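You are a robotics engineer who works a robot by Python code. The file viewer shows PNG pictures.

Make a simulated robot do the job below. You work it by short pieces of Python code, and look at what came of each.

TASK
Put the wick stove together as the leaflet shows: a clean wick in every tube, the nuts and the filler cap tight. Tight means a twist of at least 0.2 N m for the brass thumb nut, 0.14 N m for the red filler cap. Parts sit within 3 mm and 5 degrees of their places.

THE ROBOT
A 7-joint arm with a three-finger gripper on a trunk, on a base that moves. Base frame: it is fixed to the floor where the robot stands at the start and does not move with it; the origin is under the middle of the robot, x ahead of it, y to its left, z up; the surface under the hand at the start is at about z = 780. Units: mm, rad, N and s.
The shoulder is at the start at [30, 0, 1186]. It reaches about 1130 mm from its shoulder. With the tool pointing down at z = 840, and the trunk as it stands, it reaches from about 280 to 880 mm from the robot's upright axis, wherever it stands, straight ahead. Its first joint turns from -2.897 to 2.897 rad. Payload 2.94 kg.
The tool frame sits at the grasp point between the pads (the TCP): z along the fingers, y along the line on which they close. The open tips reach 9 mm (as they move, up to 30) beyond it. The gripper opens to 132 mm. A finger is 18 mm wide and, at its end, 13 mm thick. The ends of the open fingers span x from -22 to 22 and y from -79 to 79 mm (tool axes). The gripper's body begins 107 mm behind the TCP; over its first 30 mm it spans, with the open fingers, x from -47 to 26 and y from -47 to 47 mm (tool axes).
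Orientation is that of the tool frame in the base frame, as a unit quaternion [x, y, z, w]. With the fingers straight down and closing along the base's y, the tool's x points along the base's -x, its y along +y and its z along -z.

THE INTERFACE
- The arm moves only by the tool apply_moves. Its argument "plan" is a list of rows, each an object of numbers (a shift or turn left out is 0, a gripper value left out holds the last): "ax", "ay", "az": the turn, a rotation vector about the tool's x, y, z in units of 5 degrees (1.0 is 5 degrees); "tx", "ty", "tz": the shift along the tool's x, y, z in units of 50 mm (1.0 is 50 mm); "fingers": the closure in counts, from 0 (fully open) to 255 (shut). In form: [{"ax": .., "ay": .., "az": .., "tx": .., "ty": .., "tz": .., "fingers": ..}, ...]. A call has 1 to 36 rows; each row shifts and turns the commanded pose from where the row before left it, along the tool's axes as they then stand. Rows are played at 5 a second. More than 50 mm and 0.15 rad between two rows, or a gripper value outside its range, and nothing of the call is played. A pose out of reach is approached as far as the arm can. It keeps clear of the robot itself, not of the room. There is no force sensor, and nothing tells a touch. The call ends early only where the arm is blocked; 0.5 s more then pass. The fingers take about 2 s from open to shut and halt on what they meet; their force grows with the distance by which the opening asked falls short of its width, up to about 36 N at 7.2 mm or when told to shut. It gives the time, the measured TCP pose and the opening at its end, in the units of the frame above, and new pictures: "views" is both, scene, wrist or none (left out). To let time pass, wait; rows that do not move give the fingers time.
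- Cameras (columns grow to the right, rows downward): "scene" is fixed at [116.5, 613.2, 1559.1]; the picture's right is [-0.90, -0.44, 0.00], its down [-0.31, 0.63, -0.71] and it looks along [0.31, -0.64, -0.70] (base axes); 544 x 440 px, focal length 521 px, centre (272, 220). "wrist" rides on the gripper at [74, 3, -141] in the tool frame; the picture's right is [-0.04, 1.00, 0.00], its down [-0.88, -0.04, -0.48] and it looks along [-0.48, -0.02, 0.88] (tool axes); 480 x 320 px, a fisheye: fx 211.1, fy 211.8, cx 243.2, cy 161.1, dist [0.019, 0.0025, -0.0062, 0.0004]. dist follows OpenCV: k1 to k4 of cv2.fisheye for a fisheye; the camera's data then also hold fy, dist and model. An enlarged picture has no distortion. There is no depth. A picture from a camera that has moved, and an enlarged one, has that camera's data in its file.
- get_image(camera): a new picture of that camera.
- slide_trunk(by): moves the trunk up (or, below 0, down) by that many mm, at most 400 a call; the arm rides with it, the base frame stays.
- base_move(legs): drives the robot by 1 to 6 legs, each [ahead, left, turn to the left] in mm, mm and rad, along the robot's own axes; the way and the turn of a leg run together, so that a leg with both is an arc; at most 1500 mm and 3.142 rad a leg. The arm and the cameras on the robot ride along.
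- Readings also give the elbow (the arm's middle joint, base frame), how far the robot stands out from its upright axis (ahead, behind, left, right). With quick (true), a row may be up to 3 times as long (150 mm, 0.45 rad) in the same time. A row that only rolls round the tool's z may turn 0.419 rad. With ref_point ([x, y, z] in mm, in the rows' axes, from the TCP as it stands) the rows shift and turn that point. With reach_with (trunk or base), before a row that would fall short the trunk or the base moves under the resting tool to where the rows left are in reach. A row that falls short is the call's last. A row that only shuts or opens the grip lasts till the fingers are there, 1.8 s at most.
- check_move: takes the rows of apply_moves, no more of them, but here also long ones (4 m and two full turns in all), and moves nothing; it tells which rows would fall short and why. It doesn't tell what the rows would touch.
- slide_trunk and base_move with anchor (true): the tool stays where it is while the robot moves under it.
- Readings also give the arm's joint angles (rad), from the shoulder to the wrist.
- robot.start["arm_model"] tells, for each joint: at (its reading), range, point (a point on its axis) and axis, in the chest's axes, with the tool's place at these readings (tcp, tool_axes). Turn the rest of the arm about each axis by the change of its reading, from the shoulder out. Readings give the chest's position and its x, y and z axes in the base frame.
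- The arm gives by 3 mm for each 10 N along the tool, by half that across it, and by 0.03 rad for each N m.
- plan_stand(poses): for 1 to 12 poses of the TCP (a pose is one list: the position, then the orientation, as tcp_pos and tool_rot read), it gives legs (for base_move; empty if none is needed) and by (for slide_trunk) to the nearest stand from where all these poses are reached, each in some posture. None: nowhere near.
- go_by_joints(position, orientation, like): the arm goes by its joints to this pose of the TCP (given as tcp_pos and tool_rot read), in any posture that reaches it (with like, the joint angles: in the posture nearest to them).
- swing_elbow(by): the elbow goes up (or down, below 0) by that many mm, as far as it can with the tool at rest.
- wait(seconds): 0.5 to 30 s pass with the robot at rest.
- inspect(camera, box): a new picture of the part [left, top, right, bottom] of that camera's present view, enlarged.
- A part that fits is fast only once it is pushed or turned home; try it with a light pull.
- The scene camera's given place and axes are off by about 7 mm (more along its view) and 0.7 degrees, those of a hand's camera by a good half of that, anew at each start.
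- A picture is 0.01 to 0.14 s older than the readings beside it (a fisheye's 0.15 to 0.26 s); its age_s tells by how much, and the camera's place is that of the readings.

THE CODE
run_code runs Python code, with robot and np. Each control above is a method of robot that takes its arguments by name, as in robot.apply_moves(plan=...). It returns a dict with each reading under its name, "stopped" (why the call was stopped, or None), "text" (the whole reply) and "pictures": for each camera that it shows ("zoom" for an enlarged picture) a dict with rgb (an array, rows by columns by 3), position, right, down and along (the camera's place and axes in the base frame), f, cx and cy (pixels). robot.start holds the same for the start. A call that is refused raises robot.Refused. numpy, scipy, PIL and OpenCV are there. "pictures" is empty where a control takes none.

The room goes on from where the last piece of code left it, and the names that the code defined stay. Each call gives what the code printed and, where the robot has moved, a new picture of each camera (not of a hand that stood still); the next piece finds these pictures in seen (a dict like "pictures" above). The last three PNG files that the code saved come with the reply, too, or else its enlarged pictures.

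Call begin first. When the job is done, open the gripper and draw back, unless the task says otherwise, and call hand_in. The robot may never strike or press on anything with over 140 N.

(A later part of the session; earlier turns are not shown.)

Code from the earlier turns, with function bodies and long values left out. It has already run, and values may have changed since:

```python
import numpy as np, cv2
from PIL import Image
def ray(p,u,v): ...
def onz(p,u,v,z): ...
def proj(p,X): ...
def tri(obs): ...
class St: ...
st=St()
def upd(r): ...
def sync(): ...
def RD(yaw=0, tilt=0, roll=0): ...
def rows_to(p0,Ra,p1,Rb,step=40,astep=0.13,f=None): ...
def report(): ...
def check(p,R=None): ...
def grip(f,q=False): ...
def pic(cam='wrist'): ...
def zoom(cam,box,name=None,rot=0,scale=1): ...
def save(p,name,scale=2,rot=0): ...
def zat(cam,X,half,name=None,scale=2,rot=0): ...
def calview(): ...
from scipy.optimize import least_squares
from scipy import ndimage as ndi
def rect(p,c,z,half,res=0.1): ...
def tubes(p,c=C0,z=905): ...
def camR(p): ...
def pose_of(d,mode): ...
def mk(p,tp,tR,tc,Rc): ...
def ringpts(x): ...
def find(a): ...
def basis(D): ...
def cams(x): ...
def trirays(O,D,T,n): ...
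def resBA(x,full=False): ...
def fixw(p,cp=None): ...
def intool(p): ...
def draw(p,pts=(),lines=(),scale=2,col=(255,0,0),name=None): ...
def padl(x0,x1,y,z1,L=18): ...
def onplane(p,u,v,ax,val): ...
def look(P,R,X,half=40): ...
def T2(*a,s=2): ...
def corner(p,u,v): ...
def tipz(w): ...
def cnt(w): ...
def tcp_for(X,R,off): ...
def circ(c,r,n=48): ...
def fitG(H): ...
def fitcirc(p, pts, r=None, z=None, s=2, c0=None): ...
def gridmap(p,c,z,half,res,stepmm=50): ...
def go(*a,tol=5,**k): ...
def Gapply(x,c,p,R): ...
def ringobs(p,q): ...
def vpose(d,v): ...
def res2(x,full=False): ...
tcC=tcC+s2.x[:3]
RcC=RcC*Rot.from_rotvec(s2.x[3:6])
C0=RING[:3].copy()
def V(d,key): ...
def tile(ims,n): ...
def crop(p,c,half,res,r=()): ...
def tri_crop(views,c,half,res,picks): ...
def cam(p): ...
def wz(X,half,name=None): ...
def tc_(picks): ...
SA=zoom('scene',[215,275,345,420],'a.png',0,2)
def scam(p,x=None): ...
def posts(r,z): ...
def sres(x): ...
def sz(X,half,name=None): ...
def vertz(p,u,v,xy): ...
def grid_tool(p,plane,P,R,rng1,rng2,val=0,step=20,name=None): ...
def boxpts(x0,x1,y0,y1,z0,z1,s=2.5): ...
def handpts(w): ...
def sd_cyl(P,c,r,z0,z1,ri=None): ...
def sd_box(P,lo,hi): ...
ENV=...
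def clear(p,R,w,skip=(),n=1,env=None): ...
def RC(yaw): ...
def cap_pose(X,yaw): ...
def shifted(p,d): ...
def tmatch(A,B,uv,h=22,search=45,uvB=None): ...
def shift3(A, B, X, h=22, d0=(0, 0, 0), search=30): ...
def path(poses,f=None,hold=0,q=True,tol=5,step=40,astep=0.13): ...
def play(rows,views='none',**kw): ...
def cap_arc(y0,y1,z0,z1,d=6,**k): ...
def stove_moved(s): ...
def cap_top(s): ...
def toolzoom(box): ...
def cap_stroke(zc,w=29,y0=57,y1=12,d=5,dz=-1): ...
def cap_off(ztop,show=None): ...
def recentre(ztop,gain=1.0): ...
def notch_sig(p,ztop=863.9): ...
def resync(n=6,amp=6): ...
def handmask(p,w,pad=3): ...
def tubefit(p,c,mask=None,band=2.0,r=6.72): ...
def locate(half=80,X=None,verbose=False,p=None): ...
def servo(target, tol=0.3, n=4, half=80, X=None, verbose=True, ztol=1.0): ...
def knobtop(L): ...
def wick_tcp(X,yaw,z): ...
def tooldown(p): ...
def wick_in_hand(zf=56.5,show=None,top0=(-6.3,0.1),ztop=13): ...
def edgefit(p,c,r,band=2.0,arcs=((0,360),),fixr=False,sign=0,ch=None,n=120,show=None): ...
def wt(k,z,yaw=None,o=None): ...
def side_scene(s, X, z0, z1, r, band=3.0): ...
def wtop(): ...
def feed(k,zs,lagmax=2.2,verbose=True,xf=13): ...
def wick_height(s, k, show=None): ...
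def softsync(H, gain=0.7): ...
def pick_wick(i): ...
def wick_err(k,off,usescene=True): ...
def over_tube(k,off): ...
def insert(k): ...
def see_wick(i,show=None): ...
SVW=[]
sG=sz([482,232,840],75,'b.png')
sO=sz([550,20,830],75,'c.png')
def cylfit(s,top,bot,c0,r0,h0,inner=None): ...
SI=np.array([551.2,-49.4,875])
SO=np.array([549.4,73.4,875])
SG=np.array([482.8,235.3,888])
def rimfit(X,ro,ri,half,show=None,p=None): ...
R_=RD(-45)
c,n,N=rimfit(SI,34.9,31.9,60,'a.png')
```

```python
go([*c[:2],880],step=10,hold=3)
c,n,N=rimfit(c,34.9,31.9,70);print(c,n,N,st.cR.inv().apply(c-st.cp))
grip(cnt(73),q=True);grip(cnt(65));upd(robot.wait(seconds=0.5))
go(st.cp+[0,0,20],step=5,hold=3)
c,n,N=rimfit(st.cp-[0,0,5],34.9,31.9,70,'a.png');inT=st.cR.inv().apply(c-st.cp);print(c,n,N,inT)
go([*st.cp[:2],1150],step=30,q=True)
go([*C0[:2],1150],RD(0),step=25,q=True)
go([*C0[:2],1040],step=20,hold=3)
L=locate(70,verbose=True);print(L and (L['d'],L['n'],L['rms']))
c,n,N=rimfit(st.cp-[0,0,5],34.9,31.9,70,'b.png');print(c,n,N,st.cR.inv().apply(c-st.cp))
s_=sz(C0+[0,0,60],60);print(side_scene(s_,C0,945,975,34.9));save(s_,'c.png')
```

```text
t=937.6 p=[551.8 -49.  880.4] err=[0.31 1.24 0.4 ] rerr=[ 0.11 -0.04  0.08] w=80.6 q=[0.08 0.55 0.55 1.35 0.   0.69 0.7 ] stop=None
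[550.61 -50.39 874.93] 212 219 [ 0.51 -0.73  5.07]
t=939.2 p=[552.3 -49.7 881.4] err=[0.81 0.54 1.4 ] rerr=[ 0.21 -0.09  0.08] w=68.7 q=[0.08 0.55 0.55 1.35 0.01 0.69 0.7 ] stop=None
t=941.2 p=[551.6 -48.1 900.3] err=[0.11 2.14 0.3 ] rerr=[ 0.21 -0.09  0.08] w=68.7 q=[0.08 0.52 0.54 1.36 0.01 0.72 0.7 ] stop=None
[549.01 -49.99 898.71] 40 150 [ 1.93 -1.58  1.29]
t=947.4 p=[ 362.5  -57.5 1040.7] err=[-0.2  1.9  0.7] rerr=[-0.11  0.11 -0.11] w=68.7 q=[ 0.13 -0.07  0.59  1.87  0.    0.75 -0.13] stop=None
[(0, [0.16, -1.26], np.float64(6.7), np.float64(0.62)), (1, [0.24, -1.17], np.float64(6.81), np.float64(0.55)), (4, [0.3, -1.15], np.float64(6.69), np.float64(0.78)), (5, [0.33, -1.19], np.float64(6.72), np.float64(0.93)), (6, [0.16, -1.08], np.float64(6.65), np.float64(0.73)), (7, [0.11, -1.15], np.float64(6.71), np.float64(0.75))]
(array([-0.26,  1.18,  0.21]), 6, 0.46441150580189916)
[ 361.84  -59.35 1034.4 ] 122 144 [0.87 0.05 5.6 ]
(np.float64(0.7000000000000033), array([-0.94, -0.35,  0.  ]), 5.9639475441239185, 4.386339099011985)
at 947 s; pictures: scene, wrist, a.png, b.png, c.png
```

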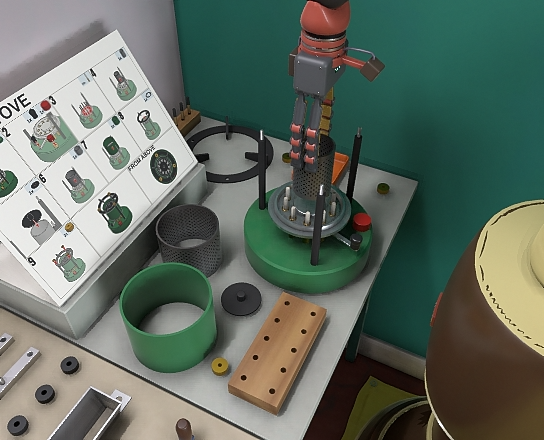

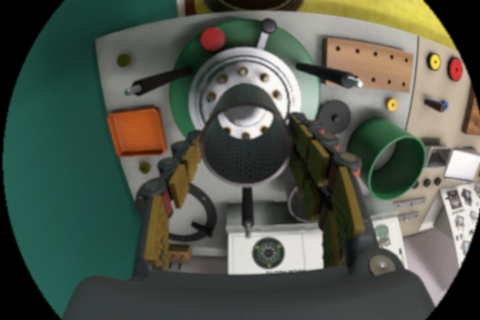

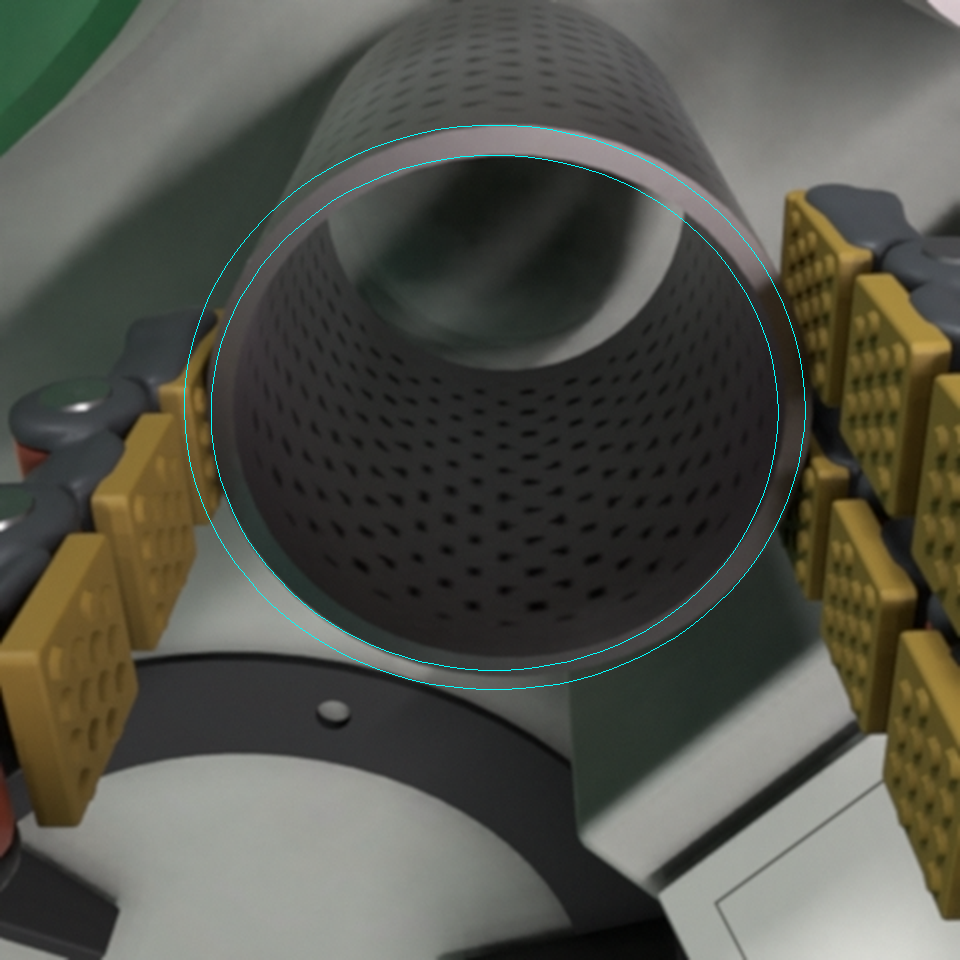

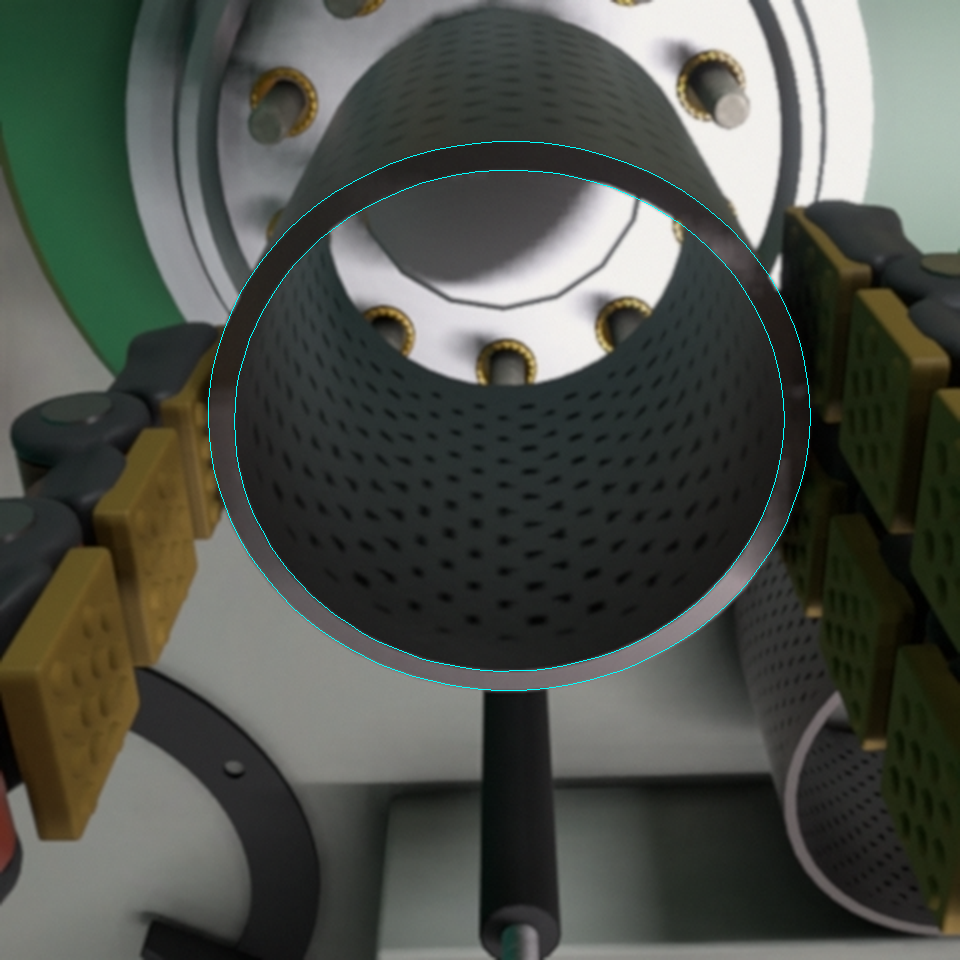

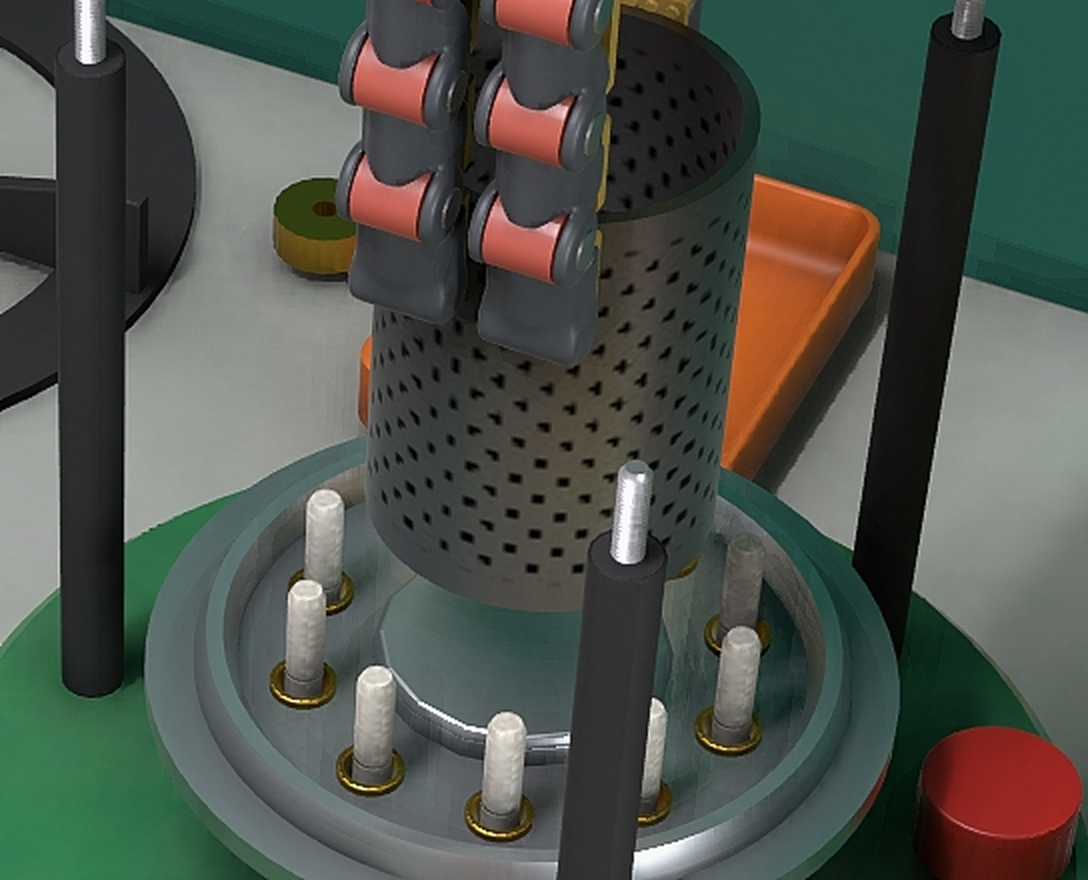

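```python
inT=np.array([0.87,0.05,5.6])
def sleeve_align(inT,H,zb,r,tol=0.5,n=5,half=70,zs=(10,40)):
    tg=np.array([*C0[:2],zb+H])-st.cR.apply(inT);go(tg,step=10,hold=3,q=True)
    for it in range(n):
        L=locate(half);s=sz(C0+[0,0,50],65)
        u,side,a,b=side_scene(s,C0,zb+zs[0],zb+zs[1],r)
        if L is None: print('no tubes; side',u,b);return s,None
        X=st.cp+L['d']+L['R'].apply(inT+[0,0,H]);e=(X-C0)[:2]
        print(f' bottom err {e} z {X[2]:.1f} n {L["n"]} side wrist {e@side[:2]:.2f} scene {u:.2f} ({b:.1f})')
        if np.linalg.norm(e)<tol or it==n-1: return s,e
        go([*(st.cp[:2]-0.75*e),st.cp[2]],hold=3,q=True)
def lower(zs,kn,XT,lagmax=1.8,half=55):
    sA=sz(XT,half);p0=st.cp.copy();kn=st.cp+st.cR.apply(kn)
    for z in zs:
        go([p0[0],p0[1],z],step=3,hold=1,q=True,tol=7)
        s=sz(XT,half);d,sc=shift3(sA,s,kn,d0=st.cp-p0,h=18,search=16);lag=d[1]-(z-p0[2])
        print(f'  z {z:.1f} true {p0[2]+d[1]:.2f} lag {lag:.2f} side {d[0]:.2f} sc {sc} read {st.p}')
        if lag>lagmax and (st.p-st.cp)[2]>0.8: break
    return s
s_,e=sleeve_align(inT,95,903,34.9,zs=(25,55))
s_=lower(np.arange(1001.5,987,-1.5),[-13,52,-4],C0+[0,0,90])
save(s_,'a.png')
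```

```text
bottom err [-0.35  0.21] z 903.3 n 5 side wrist 0.25 scene 0.36 (4.0)
  z 1001.5 true 1001.96 lag 0.46 side -0.14 sc 0.93 read [ 363.5  -59.  1002.6]
  z 1000.0 true 1000.30 lag 0.30 side -0.37 sc 0.93 read [ 363.7  -59.1 1000.5]
  z 998.5 true 998.56 lag 0.06 side -0.51 sc 0.97 read [364.8 -59.1 999. ]
  z 997.0 true 996.78 lag -0.22 side -0.67 sc 0.95 read [364.3 -58.4 995.8]
  z 995.5 true 994.94 lag -0.56 side -0.61 sc 0.97 read [364.3 -57.9 996.4]
  z 994.0 true 993.81 lag -0.19 side -0.58 sc 0.96 read [363.6 -59.5 994.1]
  z 992.5 true 991.72 lag -0.78 side -0.41 sc 0.94 read [363.5 -58.  993.5]
  z 991.0 true 991.98 lag 0.98 side -0.49 sc 0.95 read [363.7 -58.2 993.4]
  z 989.5 true 992.01 lag 2.51 side -0.51 sc 0.95 read [363.7 -58.2 993.4]
at 954 s; pictures: scene, wrist, a.png
```

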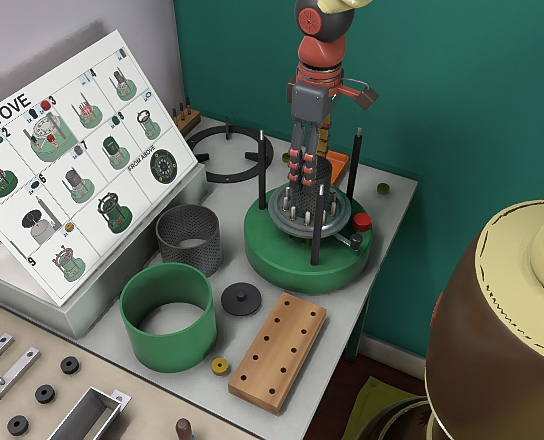

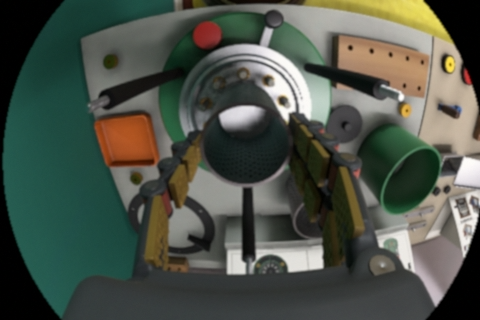

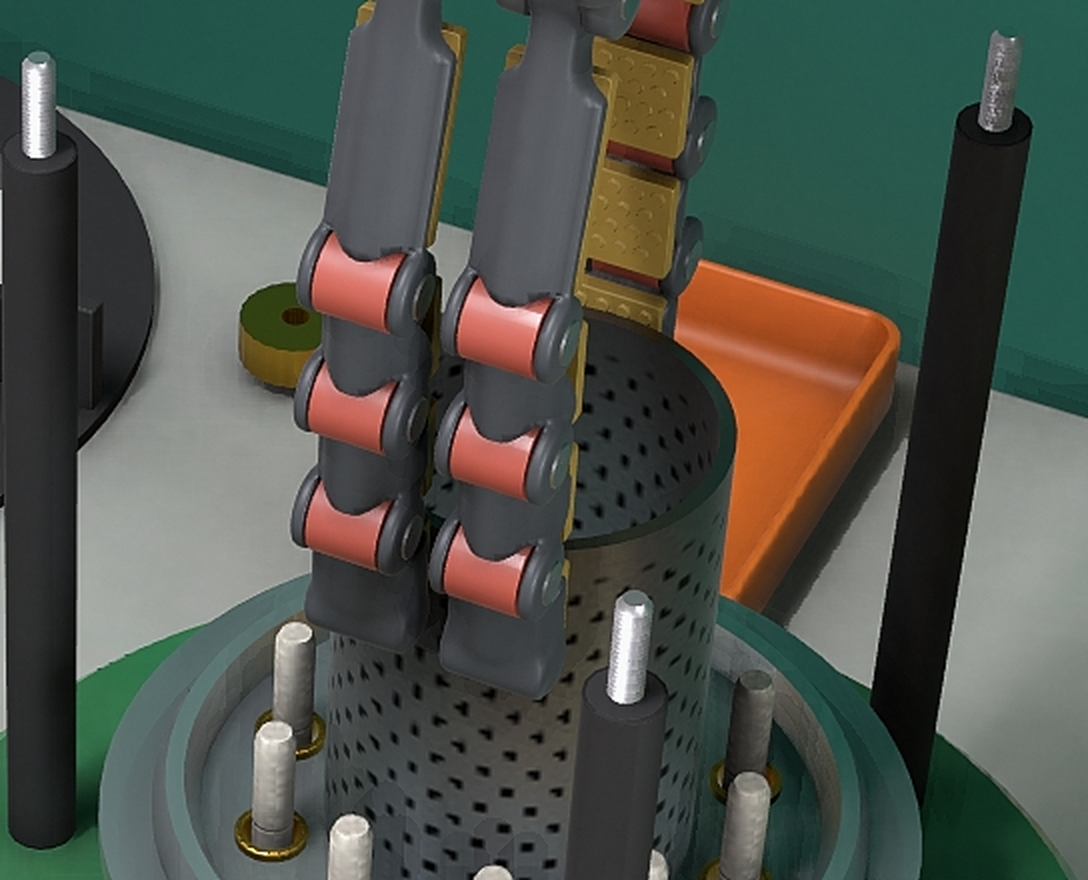

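```python
go([*st.cp[:2],992],q=True);grip(cnt(81),q=True);go(st.cp+[0,0,35],step=8,q=True);go([400,-59.4,1090],hold=3,q=True)
L=locate(70);print(L['d'],L['n'])
p=wz([*C0[:2],987],45);p=mk(p,st.cp+L['d'],L['R'],tcC,RcC);c,n,N=rimfit([*C0[:2],987],34.9,31.9,0,'a.png',p=p);print(c-C0,c,n,N)
ENV['inner']=lambda P:sd_cyl(P,C0,35,892,987,32)
Xp=np.array([413,118,790.])
go([430,150,1090],f=cnt(40),q=True)
PV=[]
for P,R in [([430,150,1000],RD(0)),([380,170,950],RD(0))]:
    go(P,R,hold=3,q=True);PV.append(wz(Xp,35))
tile([p['rgb'] for p in PV],2).resize((1440,720),Image.LANCZOS).save('b.png')
go([300,300,1080],hold=2,q=True)
sP=sz(Xp,45,'c.png')
```

```text
[-0.25  0.24 -0.52] 3
[ 0.13  0.56 93.34] [362.83 -58.84 986.47] 221 238
at 964 s; pictures: scene, wrist, a.png, b.png, c.png
```

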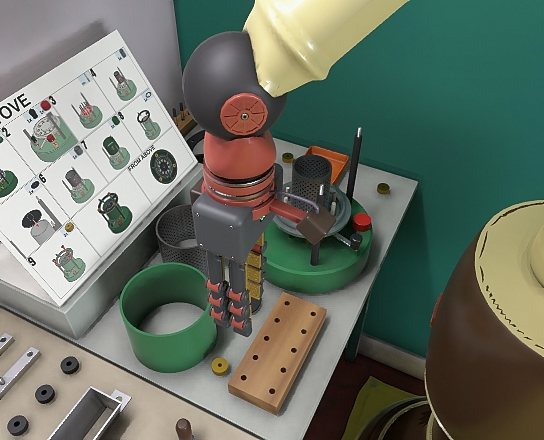

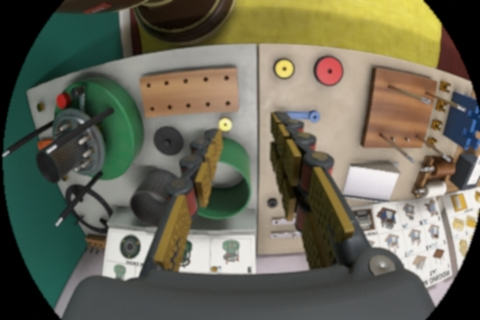

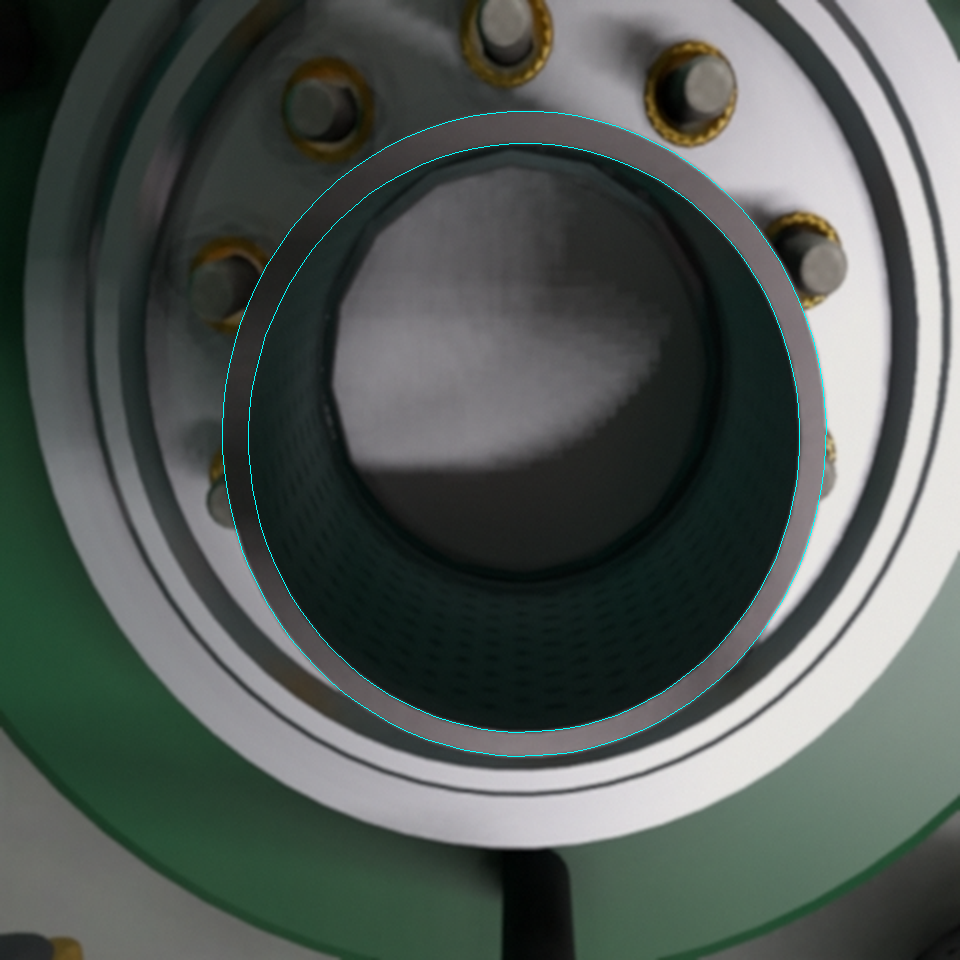

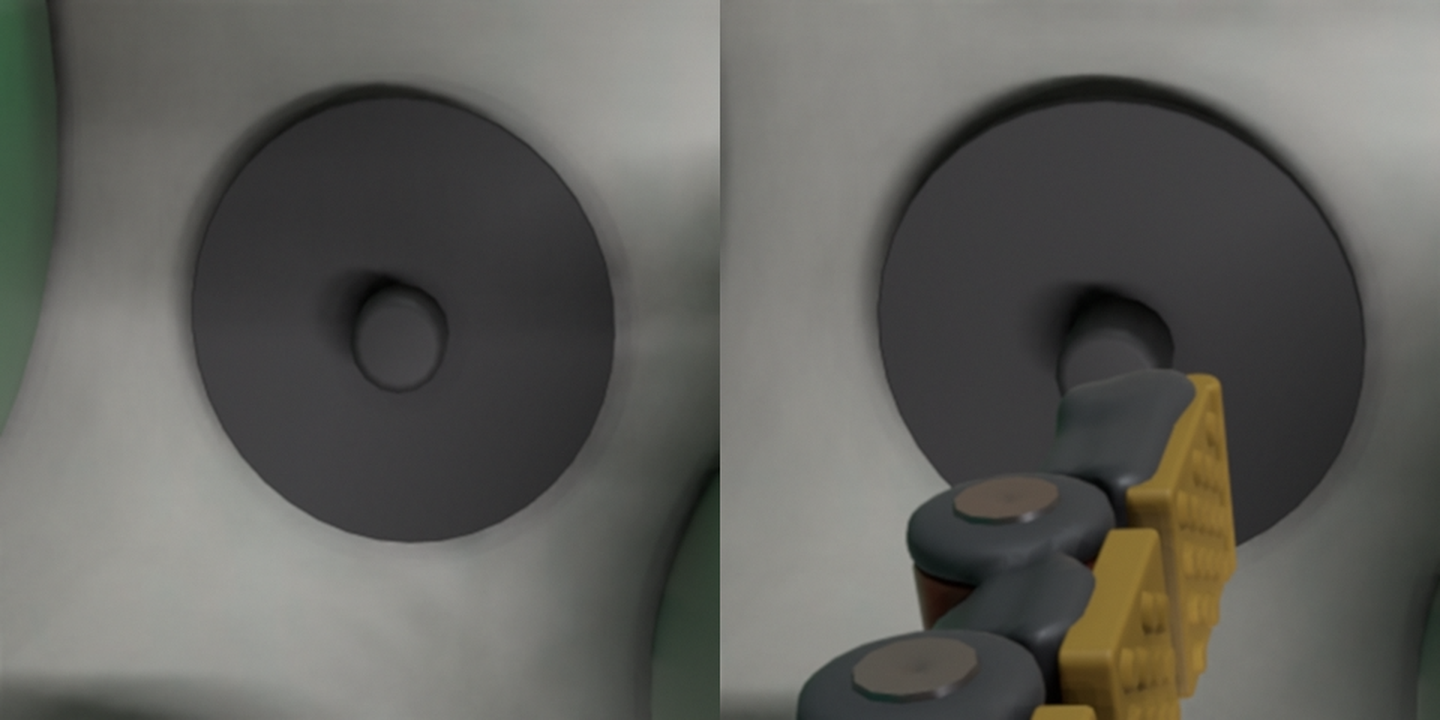

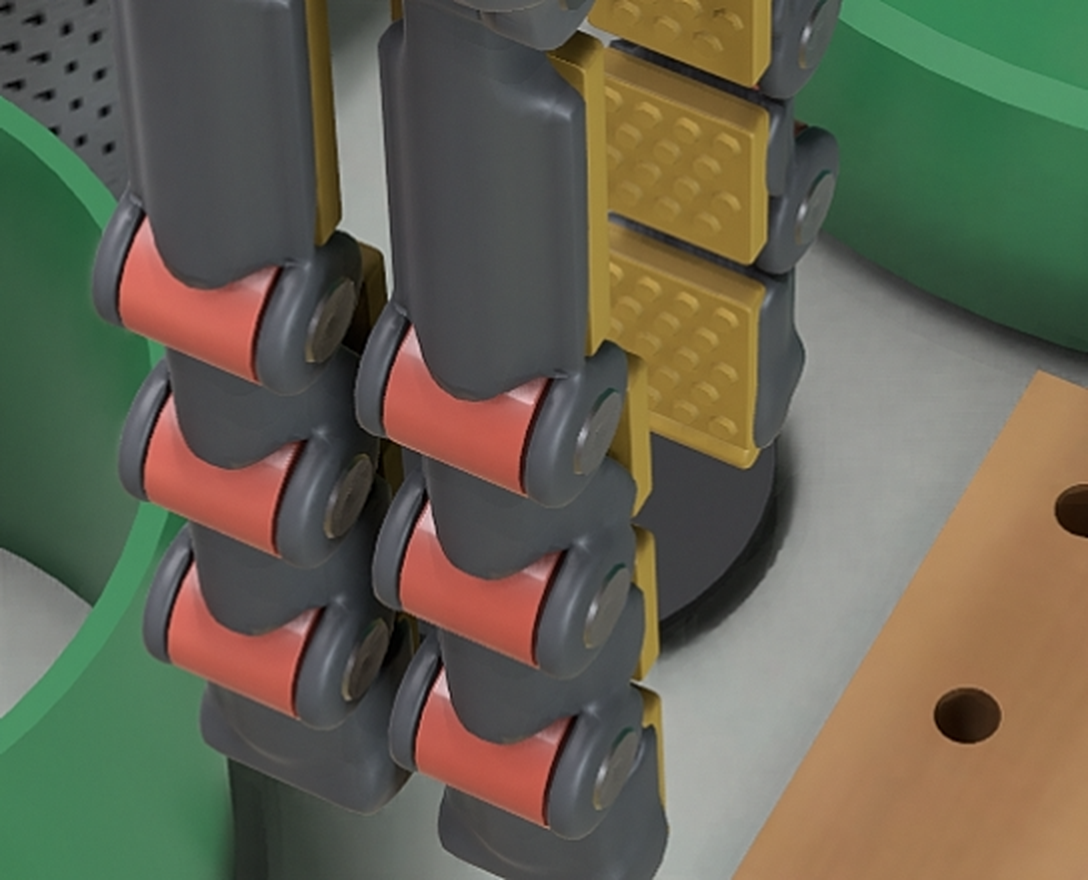

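```python
qa=scam(SA)
for z in (785,787,789): print(z,edgefit(PV[0],[413.5,118,z],35.5,2.5),edgefit(qa,[413.5,118,z],35.5,2.5,arcs=((-160,20),)))
print('knob top',tri([(PV[0],399/1.5,346/1.5),(qa,308.5/2,110/2)]))
print('knob r',edgefit(PV[0],[413,118,801],7.5,2))
for y in range(-90,91,15): print(y,min(clear(np.array([413.5,118,z]),RD(y),26,skip=('table',)) for z in (818,850,900)))
draw(qa,lines=[circ([413.5,118.3,787],35.5),circ([413.5,118.3,787],7.5),circ([413.5,118.3,803],7.5)],name='a.png')
```

```text
785 (array([415.27, 117.84, 785.  ]), 37.43, 0.78) (array([415.25, 117.81, 785.  ]), 37.2, 0.92)
787 (array([414.97, 118.03, 787.  ]), 37.21, 0.78) (array([414.47, 119.11, 787.  ]), 37.11, 0.97)
789 (array([414.66, 118.22, 789.  ]), 37.0, 0.77) (array([413.69, 120.4 , 789.  ]), 37.02, 0.95)
knob top (array([414.72, 118.31, 801.81]), [0.3, 0.3])
knob r (array([413.56, 119.17, 801.  ]), 8.01, 0.42)
-90 (25.7, 'pair', 'casing')
-75 (20.4, 'pair', 'casing')
-60 (19.2, 'pair', 'casing')
-45 (22.4, 'pair', 'casing')
-30 (26.2, 'pair', 'casing')
-15 (22.0, 'pair', 'casing')
0 (19.1, 'pair', 'casing')
15 (20.7, 'pair', 'casing')
30 (26.3, 'pair', 'casing')
45 (26.8, 'pair', 'wblock')
60 (26.6, 'pair', 'wblock')
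75 (29.0, 'pair', 'wblock')
90 (33.4, 'pair', 'tank')
at 964 s; pictures: a.png
```

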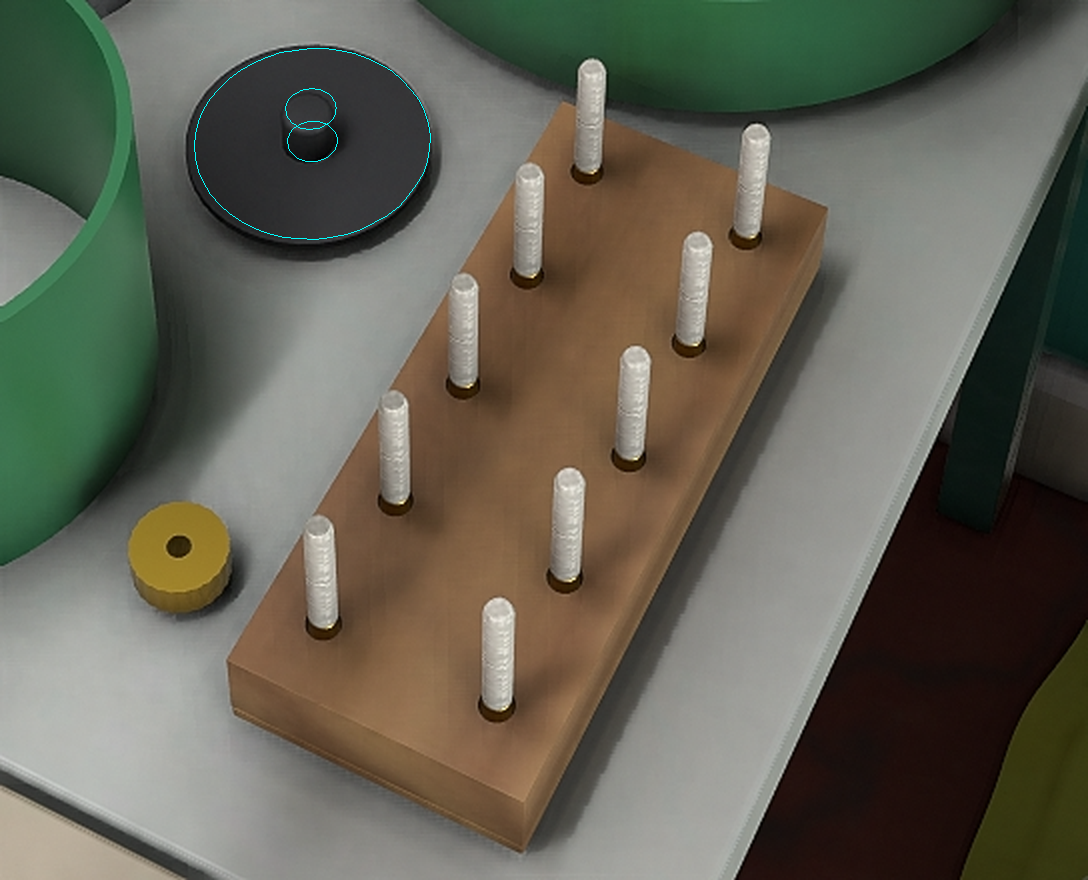

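```python
SP=np.array([414.8,118.2,786.])
go([*SP[:2],1080],f=cnt(26),q=True);go([*SP[:2],900],q=True);go([*SP[:2],850],step=15,hold=3)
p=wz(SP,55);c,r,g=edgefit(p,SP,37.1,2.5,arcs=((130,230),(-25,25)),show='a.png');print(c,r,g)
c2,r2,g2=edgefit(p,[*c[:2],800],8,1.5,arcs=((-100,100),),fixr=True);print(c2,g2)
assert np.linalg.norm(c[:2]-SP[:2])<2.5
go([c[0],c[1]-0.4,817.5],step=8,hold=3)
p=wz(SP,60);c,r,g=edgefit(p,c,37.1,2,arcs=((130,230),(-15,15)));print(c,r,g,st.cR.inv().apply(c-st.cp))
grip(cnt(19),q=True);grip(cnt(10));upd(robot.wait(seconds=0.5))
go(st.cp+[0,0,30],step=6,hold=3)
p=wz(st.cp-[0,0,31.5],60);c,r,g=edgefit(p,st.cp-[0,-0.4,31.5],37.1,2.5,arcs=((125,235),(-10,10)),show='b.png');print(c,r,g,st.cR.inv().apply(c-st.cp))
s_=sz(st.cp-[0,0,31],45);draw(s_,lines=[circ(c,37.1)],name='c.png')
```

```text
t=968.4 p=[414.6 120.  850.6] err=[-0.2  1.8  0.6] rerr=[ 0.   -0.23  0.23] w=25.7 q=[-0.24  0.33  0.72  1.64 -0.    0.45  0.23] stop=None
[414.1 118.5 786. ] 37.32 0.65
[413.86 118.45 800.  ] 0.94
t=970.3 p=[414.3 119.7 818.8] err=[0.2 1.6 1.3] rerr=[ 0.   -0.23  0.23] w=25.7 q=[-0.24  0.39  0.74  1.61 -0.    0.4   0.23] stop=None
[414.19 117.94 786.  ] 37.46 0.69 [-0.09 -0.15 31.5 ]
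t=971.9 p=[414.5 120.1 818. ] err=[0.4 2.  0.5] rerr=[-0.11  0.    0.34] w=15.4 q=[-0.24  0.39  0.74  1.6  -0.01  0.41  0.24] stop=None
t=974.0 p=[414. 119. 848.] err=[-0.1  0.9  0.5] rerr=[-0.11  0.    0.34] w=15.4 q=[-0.24  0.34  0.72  1.63 -0.01  0.45  0.24] stop=None
[413.54 118.37 816.  ] 37.42 0.57 [ 0.56  0.28 31.5 ]
at 974 s; pictures: scene, wrist, a.png, b.png, c.png
```

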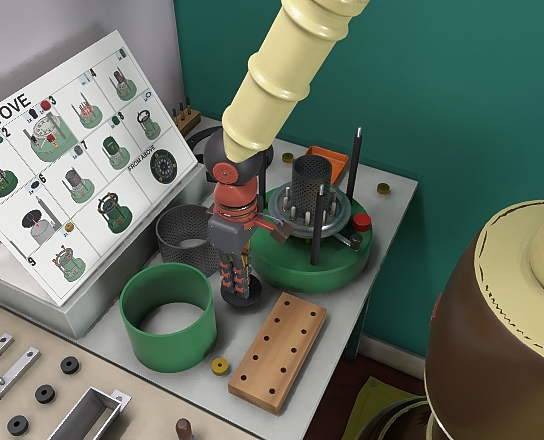

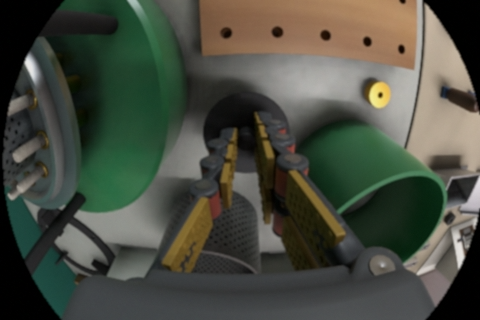

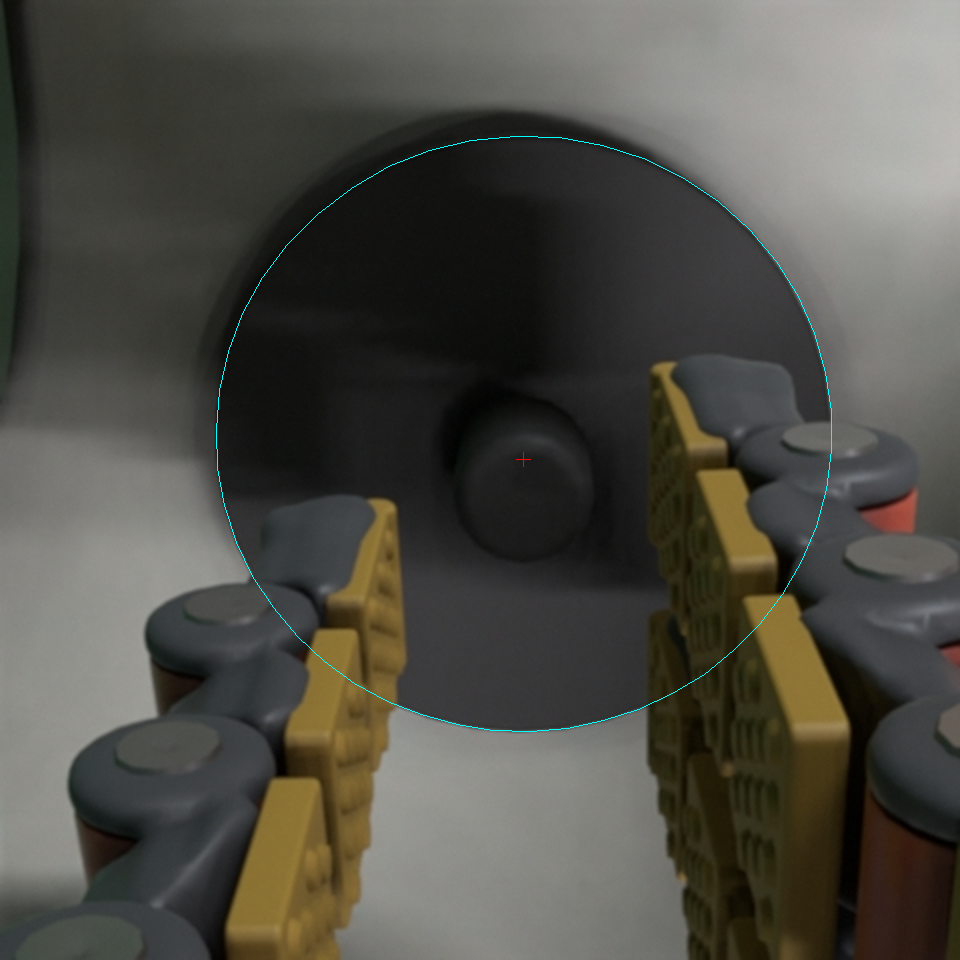

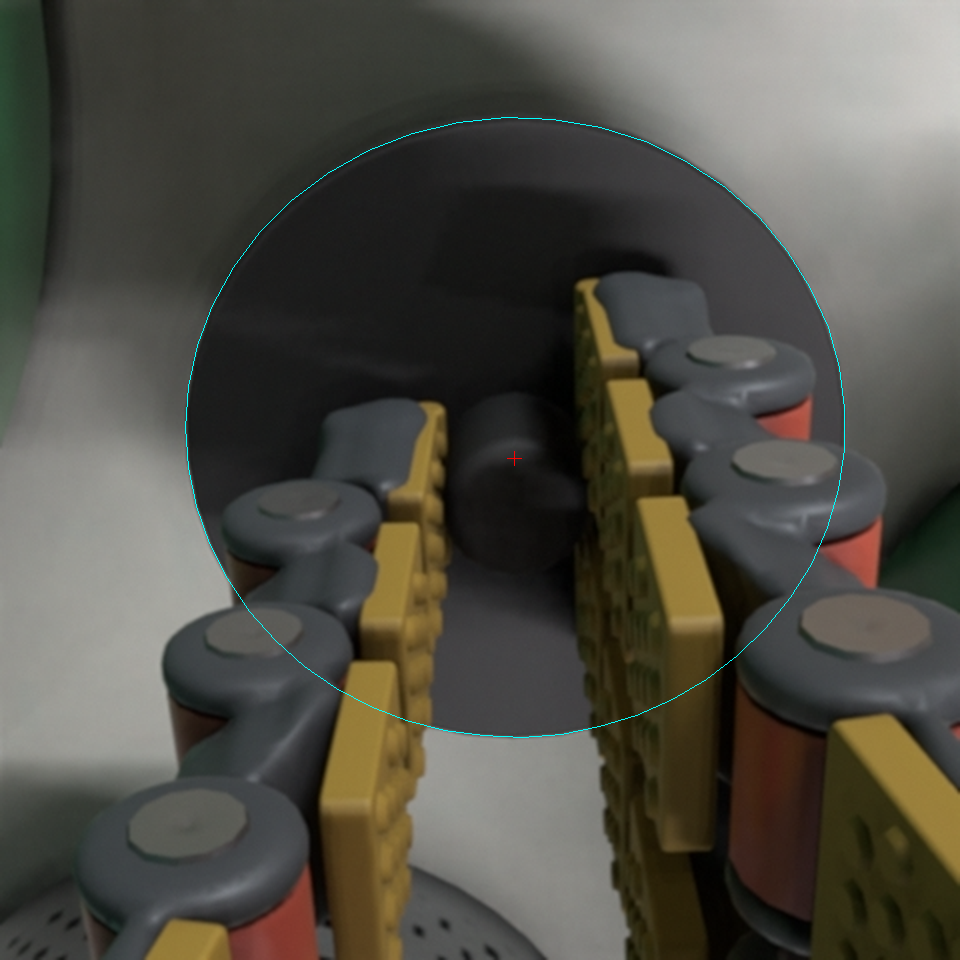

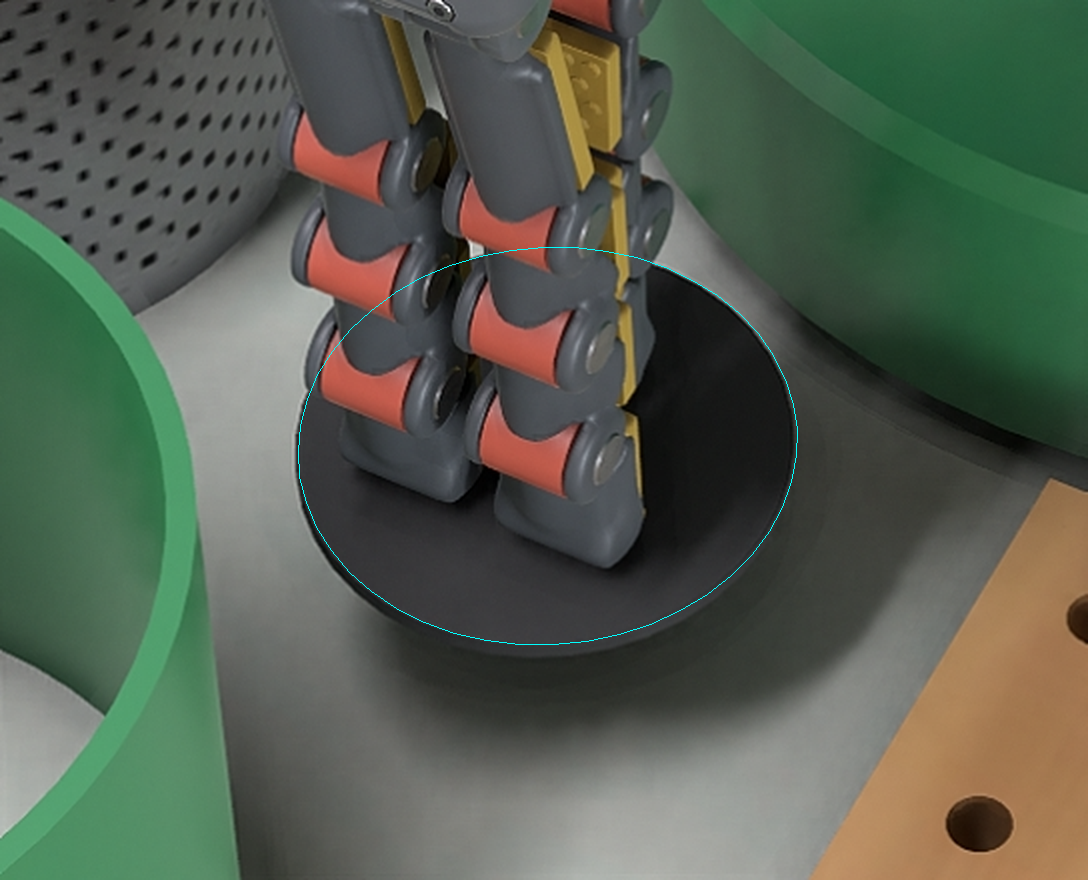

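```python
report()
r=robot.get_image(camera='scene'); from PIL import Image
Image.fromarray(r['pictures']['scene']['rgb']).resize((1088,880),Image.LANCZOS).save('sc.png')
```

```text
t=974.0 p=[414. 119. 848.] err=[-0.1  0.9  0.5] rerr=[-0.11  0.    0.34] w=15.4 q=[-0.24  0.34  0.72  1.63 -0.01  0.45  0.24] stop=None
at 974 s; pictures: sc.png
```

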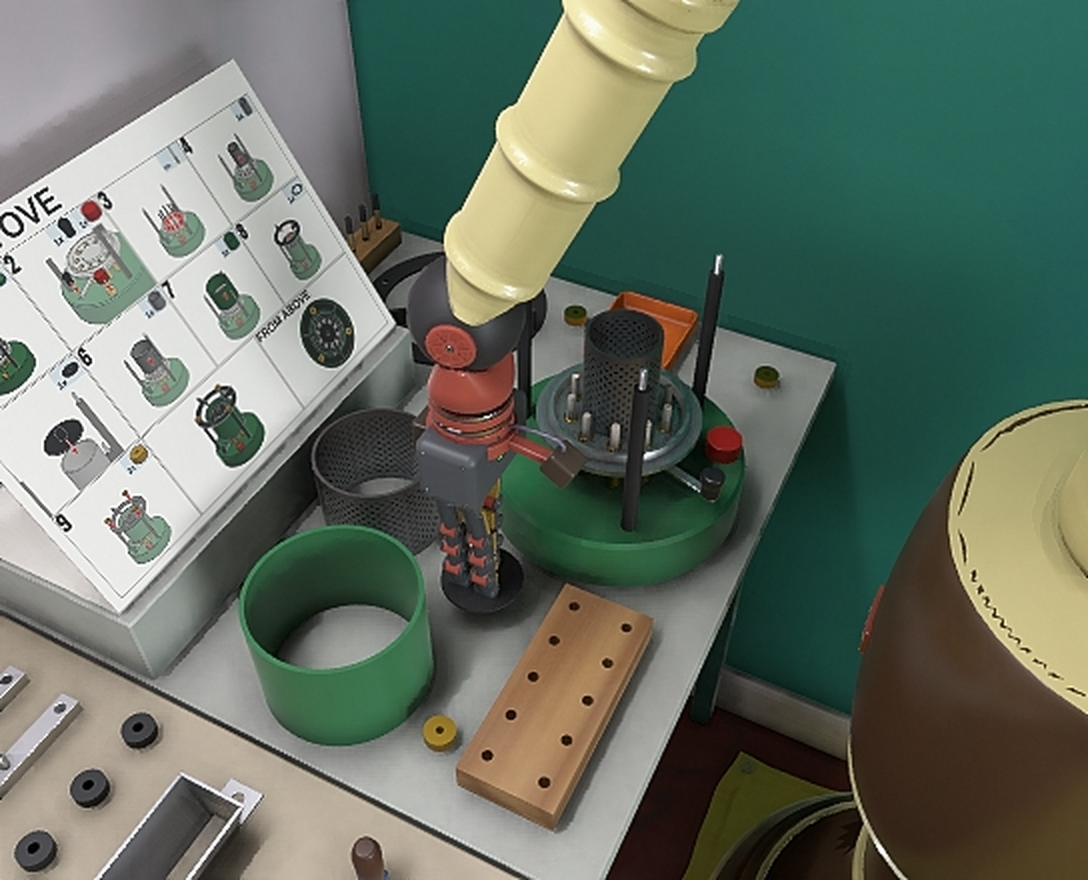

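```python
go([414.1,118.1,1100],step=30,q=True)
resync()
SL=np.array([362.83,-58.84,986.8])
go([SL[0],SL[1],1100],step=30,hold=3)
for z in (1060,1045,1035,1022):
    print(z,clear(np.array([SL[0],SL[1],z]),RD(0),15.4,n=3))
go([SL[0]+0.4,SL[1]-0.3,1060],step=15,hold=3)
p=wz(SL,70,'w.png'); s=sz(SL+[0,0,20],50,'s.png')
```

```text
resync [-0.27  1.25  1.9 ] [ 0.06 -0.02  0.34]
t=983.3 p=[ 362.7  -58.2 1098.5] err=[-0.13  0.64 -1.5 ] rerr=[ 0.    0.   -0.11] w=15.4 q=[ 0.13 -0.12  0.52  1.86  0.    0.88 -0.13] stop=None
1060 [(45.1, 'pair', 'inner'), (46.0, 'thumb', 'inner'), (66.1, 'pair', 'post1')]
1045 [(30.1, 'pair', 'inner'), (31.4, 'thumb', 'inner'), (61.8, 'pair', 'post1')]
1035 [(20.1, 'pair', 'inner'), (22.0, 'thumb', 'inner'), (60.7, 'pair', 'post1')]
1022 [(7.1, 'pair', 'inner'), (11.5, 'thumb', 'inner'), (57.5, 'pair', 'post1')]
t=984.6 p=[ 362.2  -58.8 1058.7] err=[-1.03  0.34 -1.3 ] rerr=[ 0.    0.   -0.11] w=15.4 q=[ 0.14 -0.08  0.56  1.87  0.    0.79 -0.14] stop=None
at 985 s; pictures: scene, wrist, w.png, s.png
```

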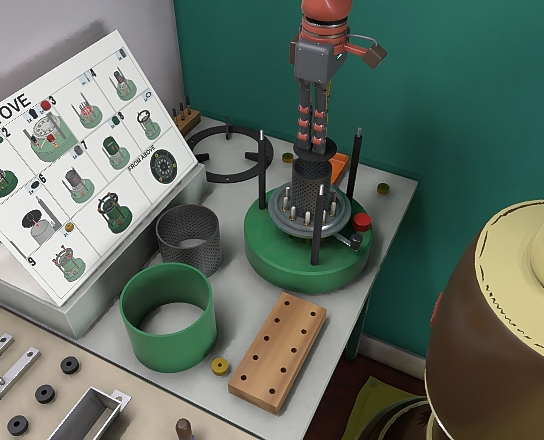

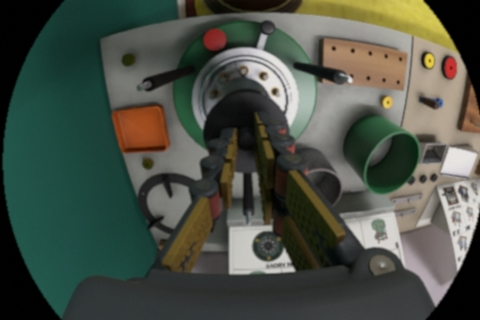

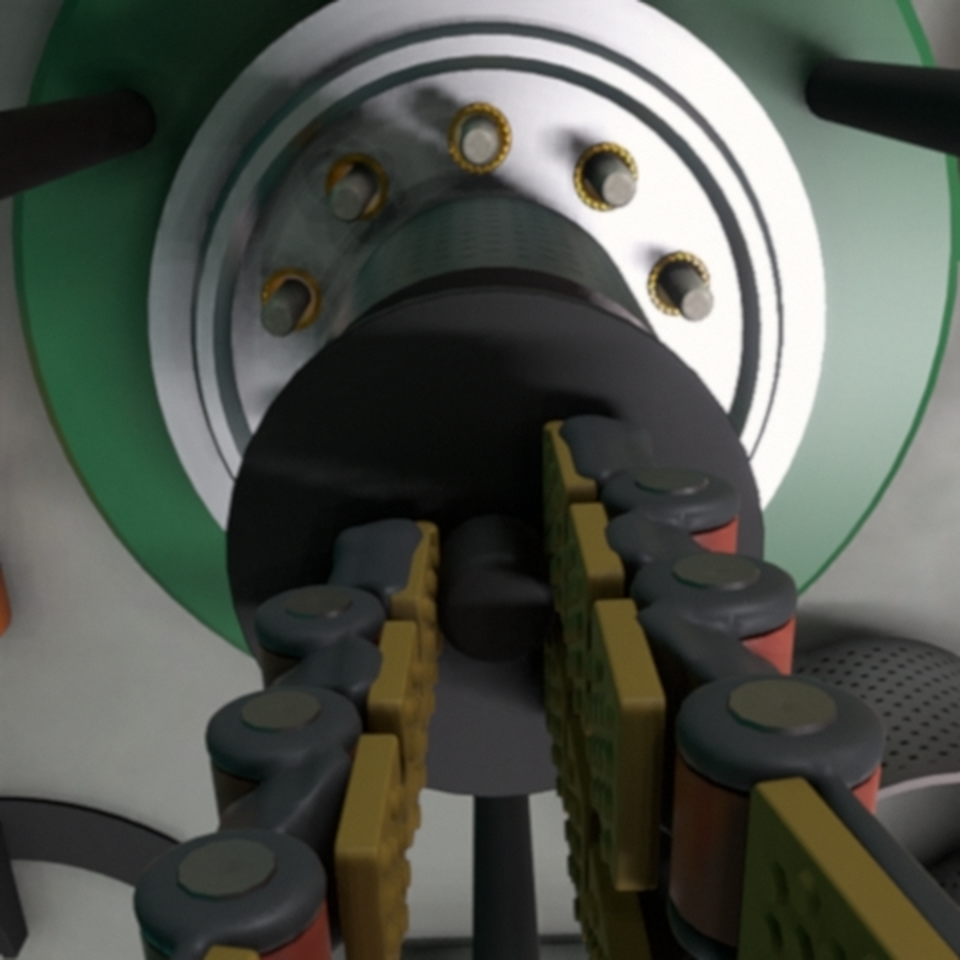

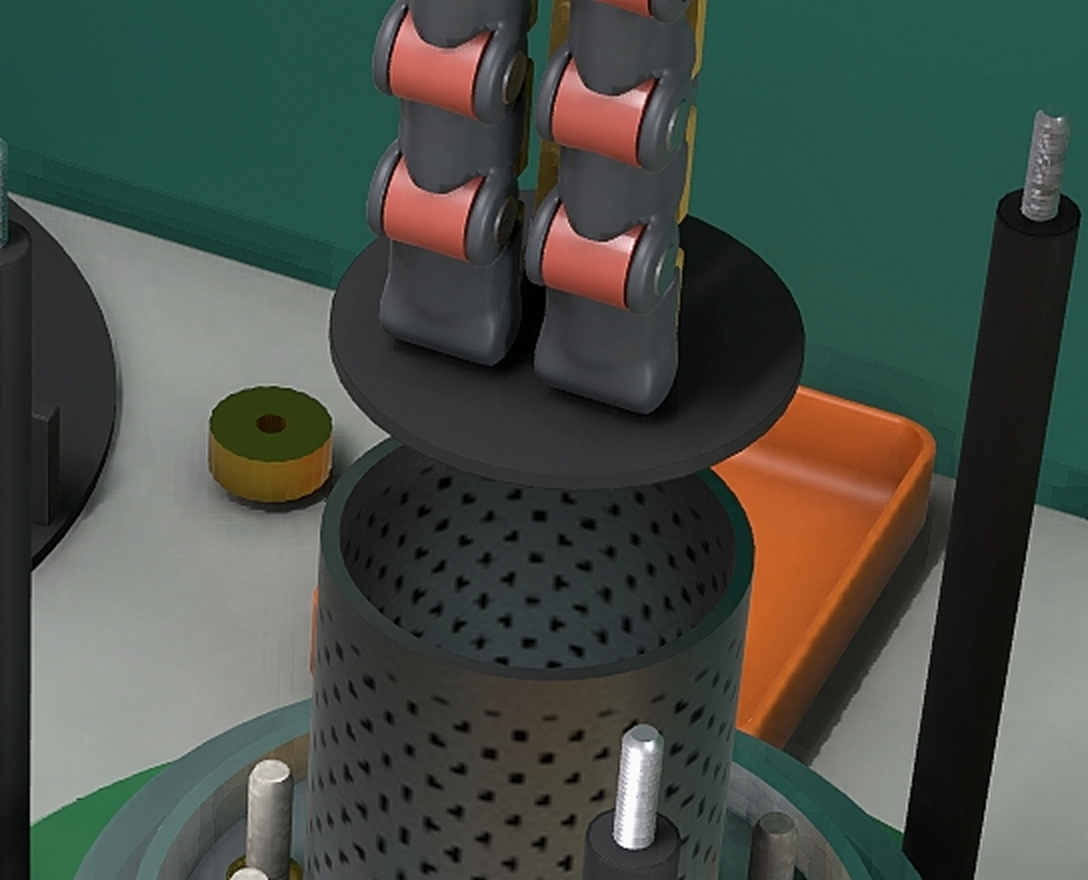

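```python
L=locate(70,SL,True,p=p);print(L['d'],L['n'],L['rms'],L['rot'])
inD=np.array([0.43,0.3,31.7])
X=st.cp+L['d']+L['R'].apply(inD);print('disc top by tool',X)
# scene: sleeve rim and disc
c,r,q=edgefit(s,SL,35,band=2.0,arcs=((20,200),),show=None);print('sleeve outer',c,r,q)
c,r,q=edgefit(s,SL,32,band=1.5,arcs=((0,220),),show=None);print('sleeve inner',c,r,q)
for z in (1026,1027,1028,1029):
    c,r,q=edgefit(s,[X[0],X[1],z],37.2,band=2.5,arcs=((-150,-95),(-10,15),(175,215)),show=None);print(z,'disc',c,r,q)
draw(s,lines=[circ(X,37.2),circ(X-[0,0,3],37.2),circ(SL,35),circ(SL,32)],name='s.png')
draw(L['p'],lines=[circ(X,37.2),circ(SL,35),circ(SL,32)],name='w.png')
```

```text
[(4, [0.86, 0.63], np.float64(6.72), np.float64(0.75)), (5, [1.07, 0.43], np.float64(6.85), np.float64(0.78)), (6, [0.76, 0.52], np.float64(6.67), np.float64(0.73)), (7, [0.81, 0.26], np.float64(6.75), np.float64(0.58))]
[-0.76 -0.43 -0.66] 4 1.055348093141903 [-0.01  0.01  0.05]
disc top by tool [ 361.96  -59.18 1027.64]
sleeve outer [363.24 -58.84 986.8 ] 35.03 0.9
sleeve inner [363.18 -58.74 986.8 ] 31.95 0.92
1026 disc [ 362.89  -63.29 1026.  ] 37.3 0.86
1027 disc [ 362.44  -62.05 1027.  ] 37.21 0.86
1028 disc [ 361.96  -60.78 1028.  ] 37.15 0.86
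1029 disc [ 361.5   -59.52 1029.  ] 37.07 0.86
at 985 s; pictures: s.png, w.png
```

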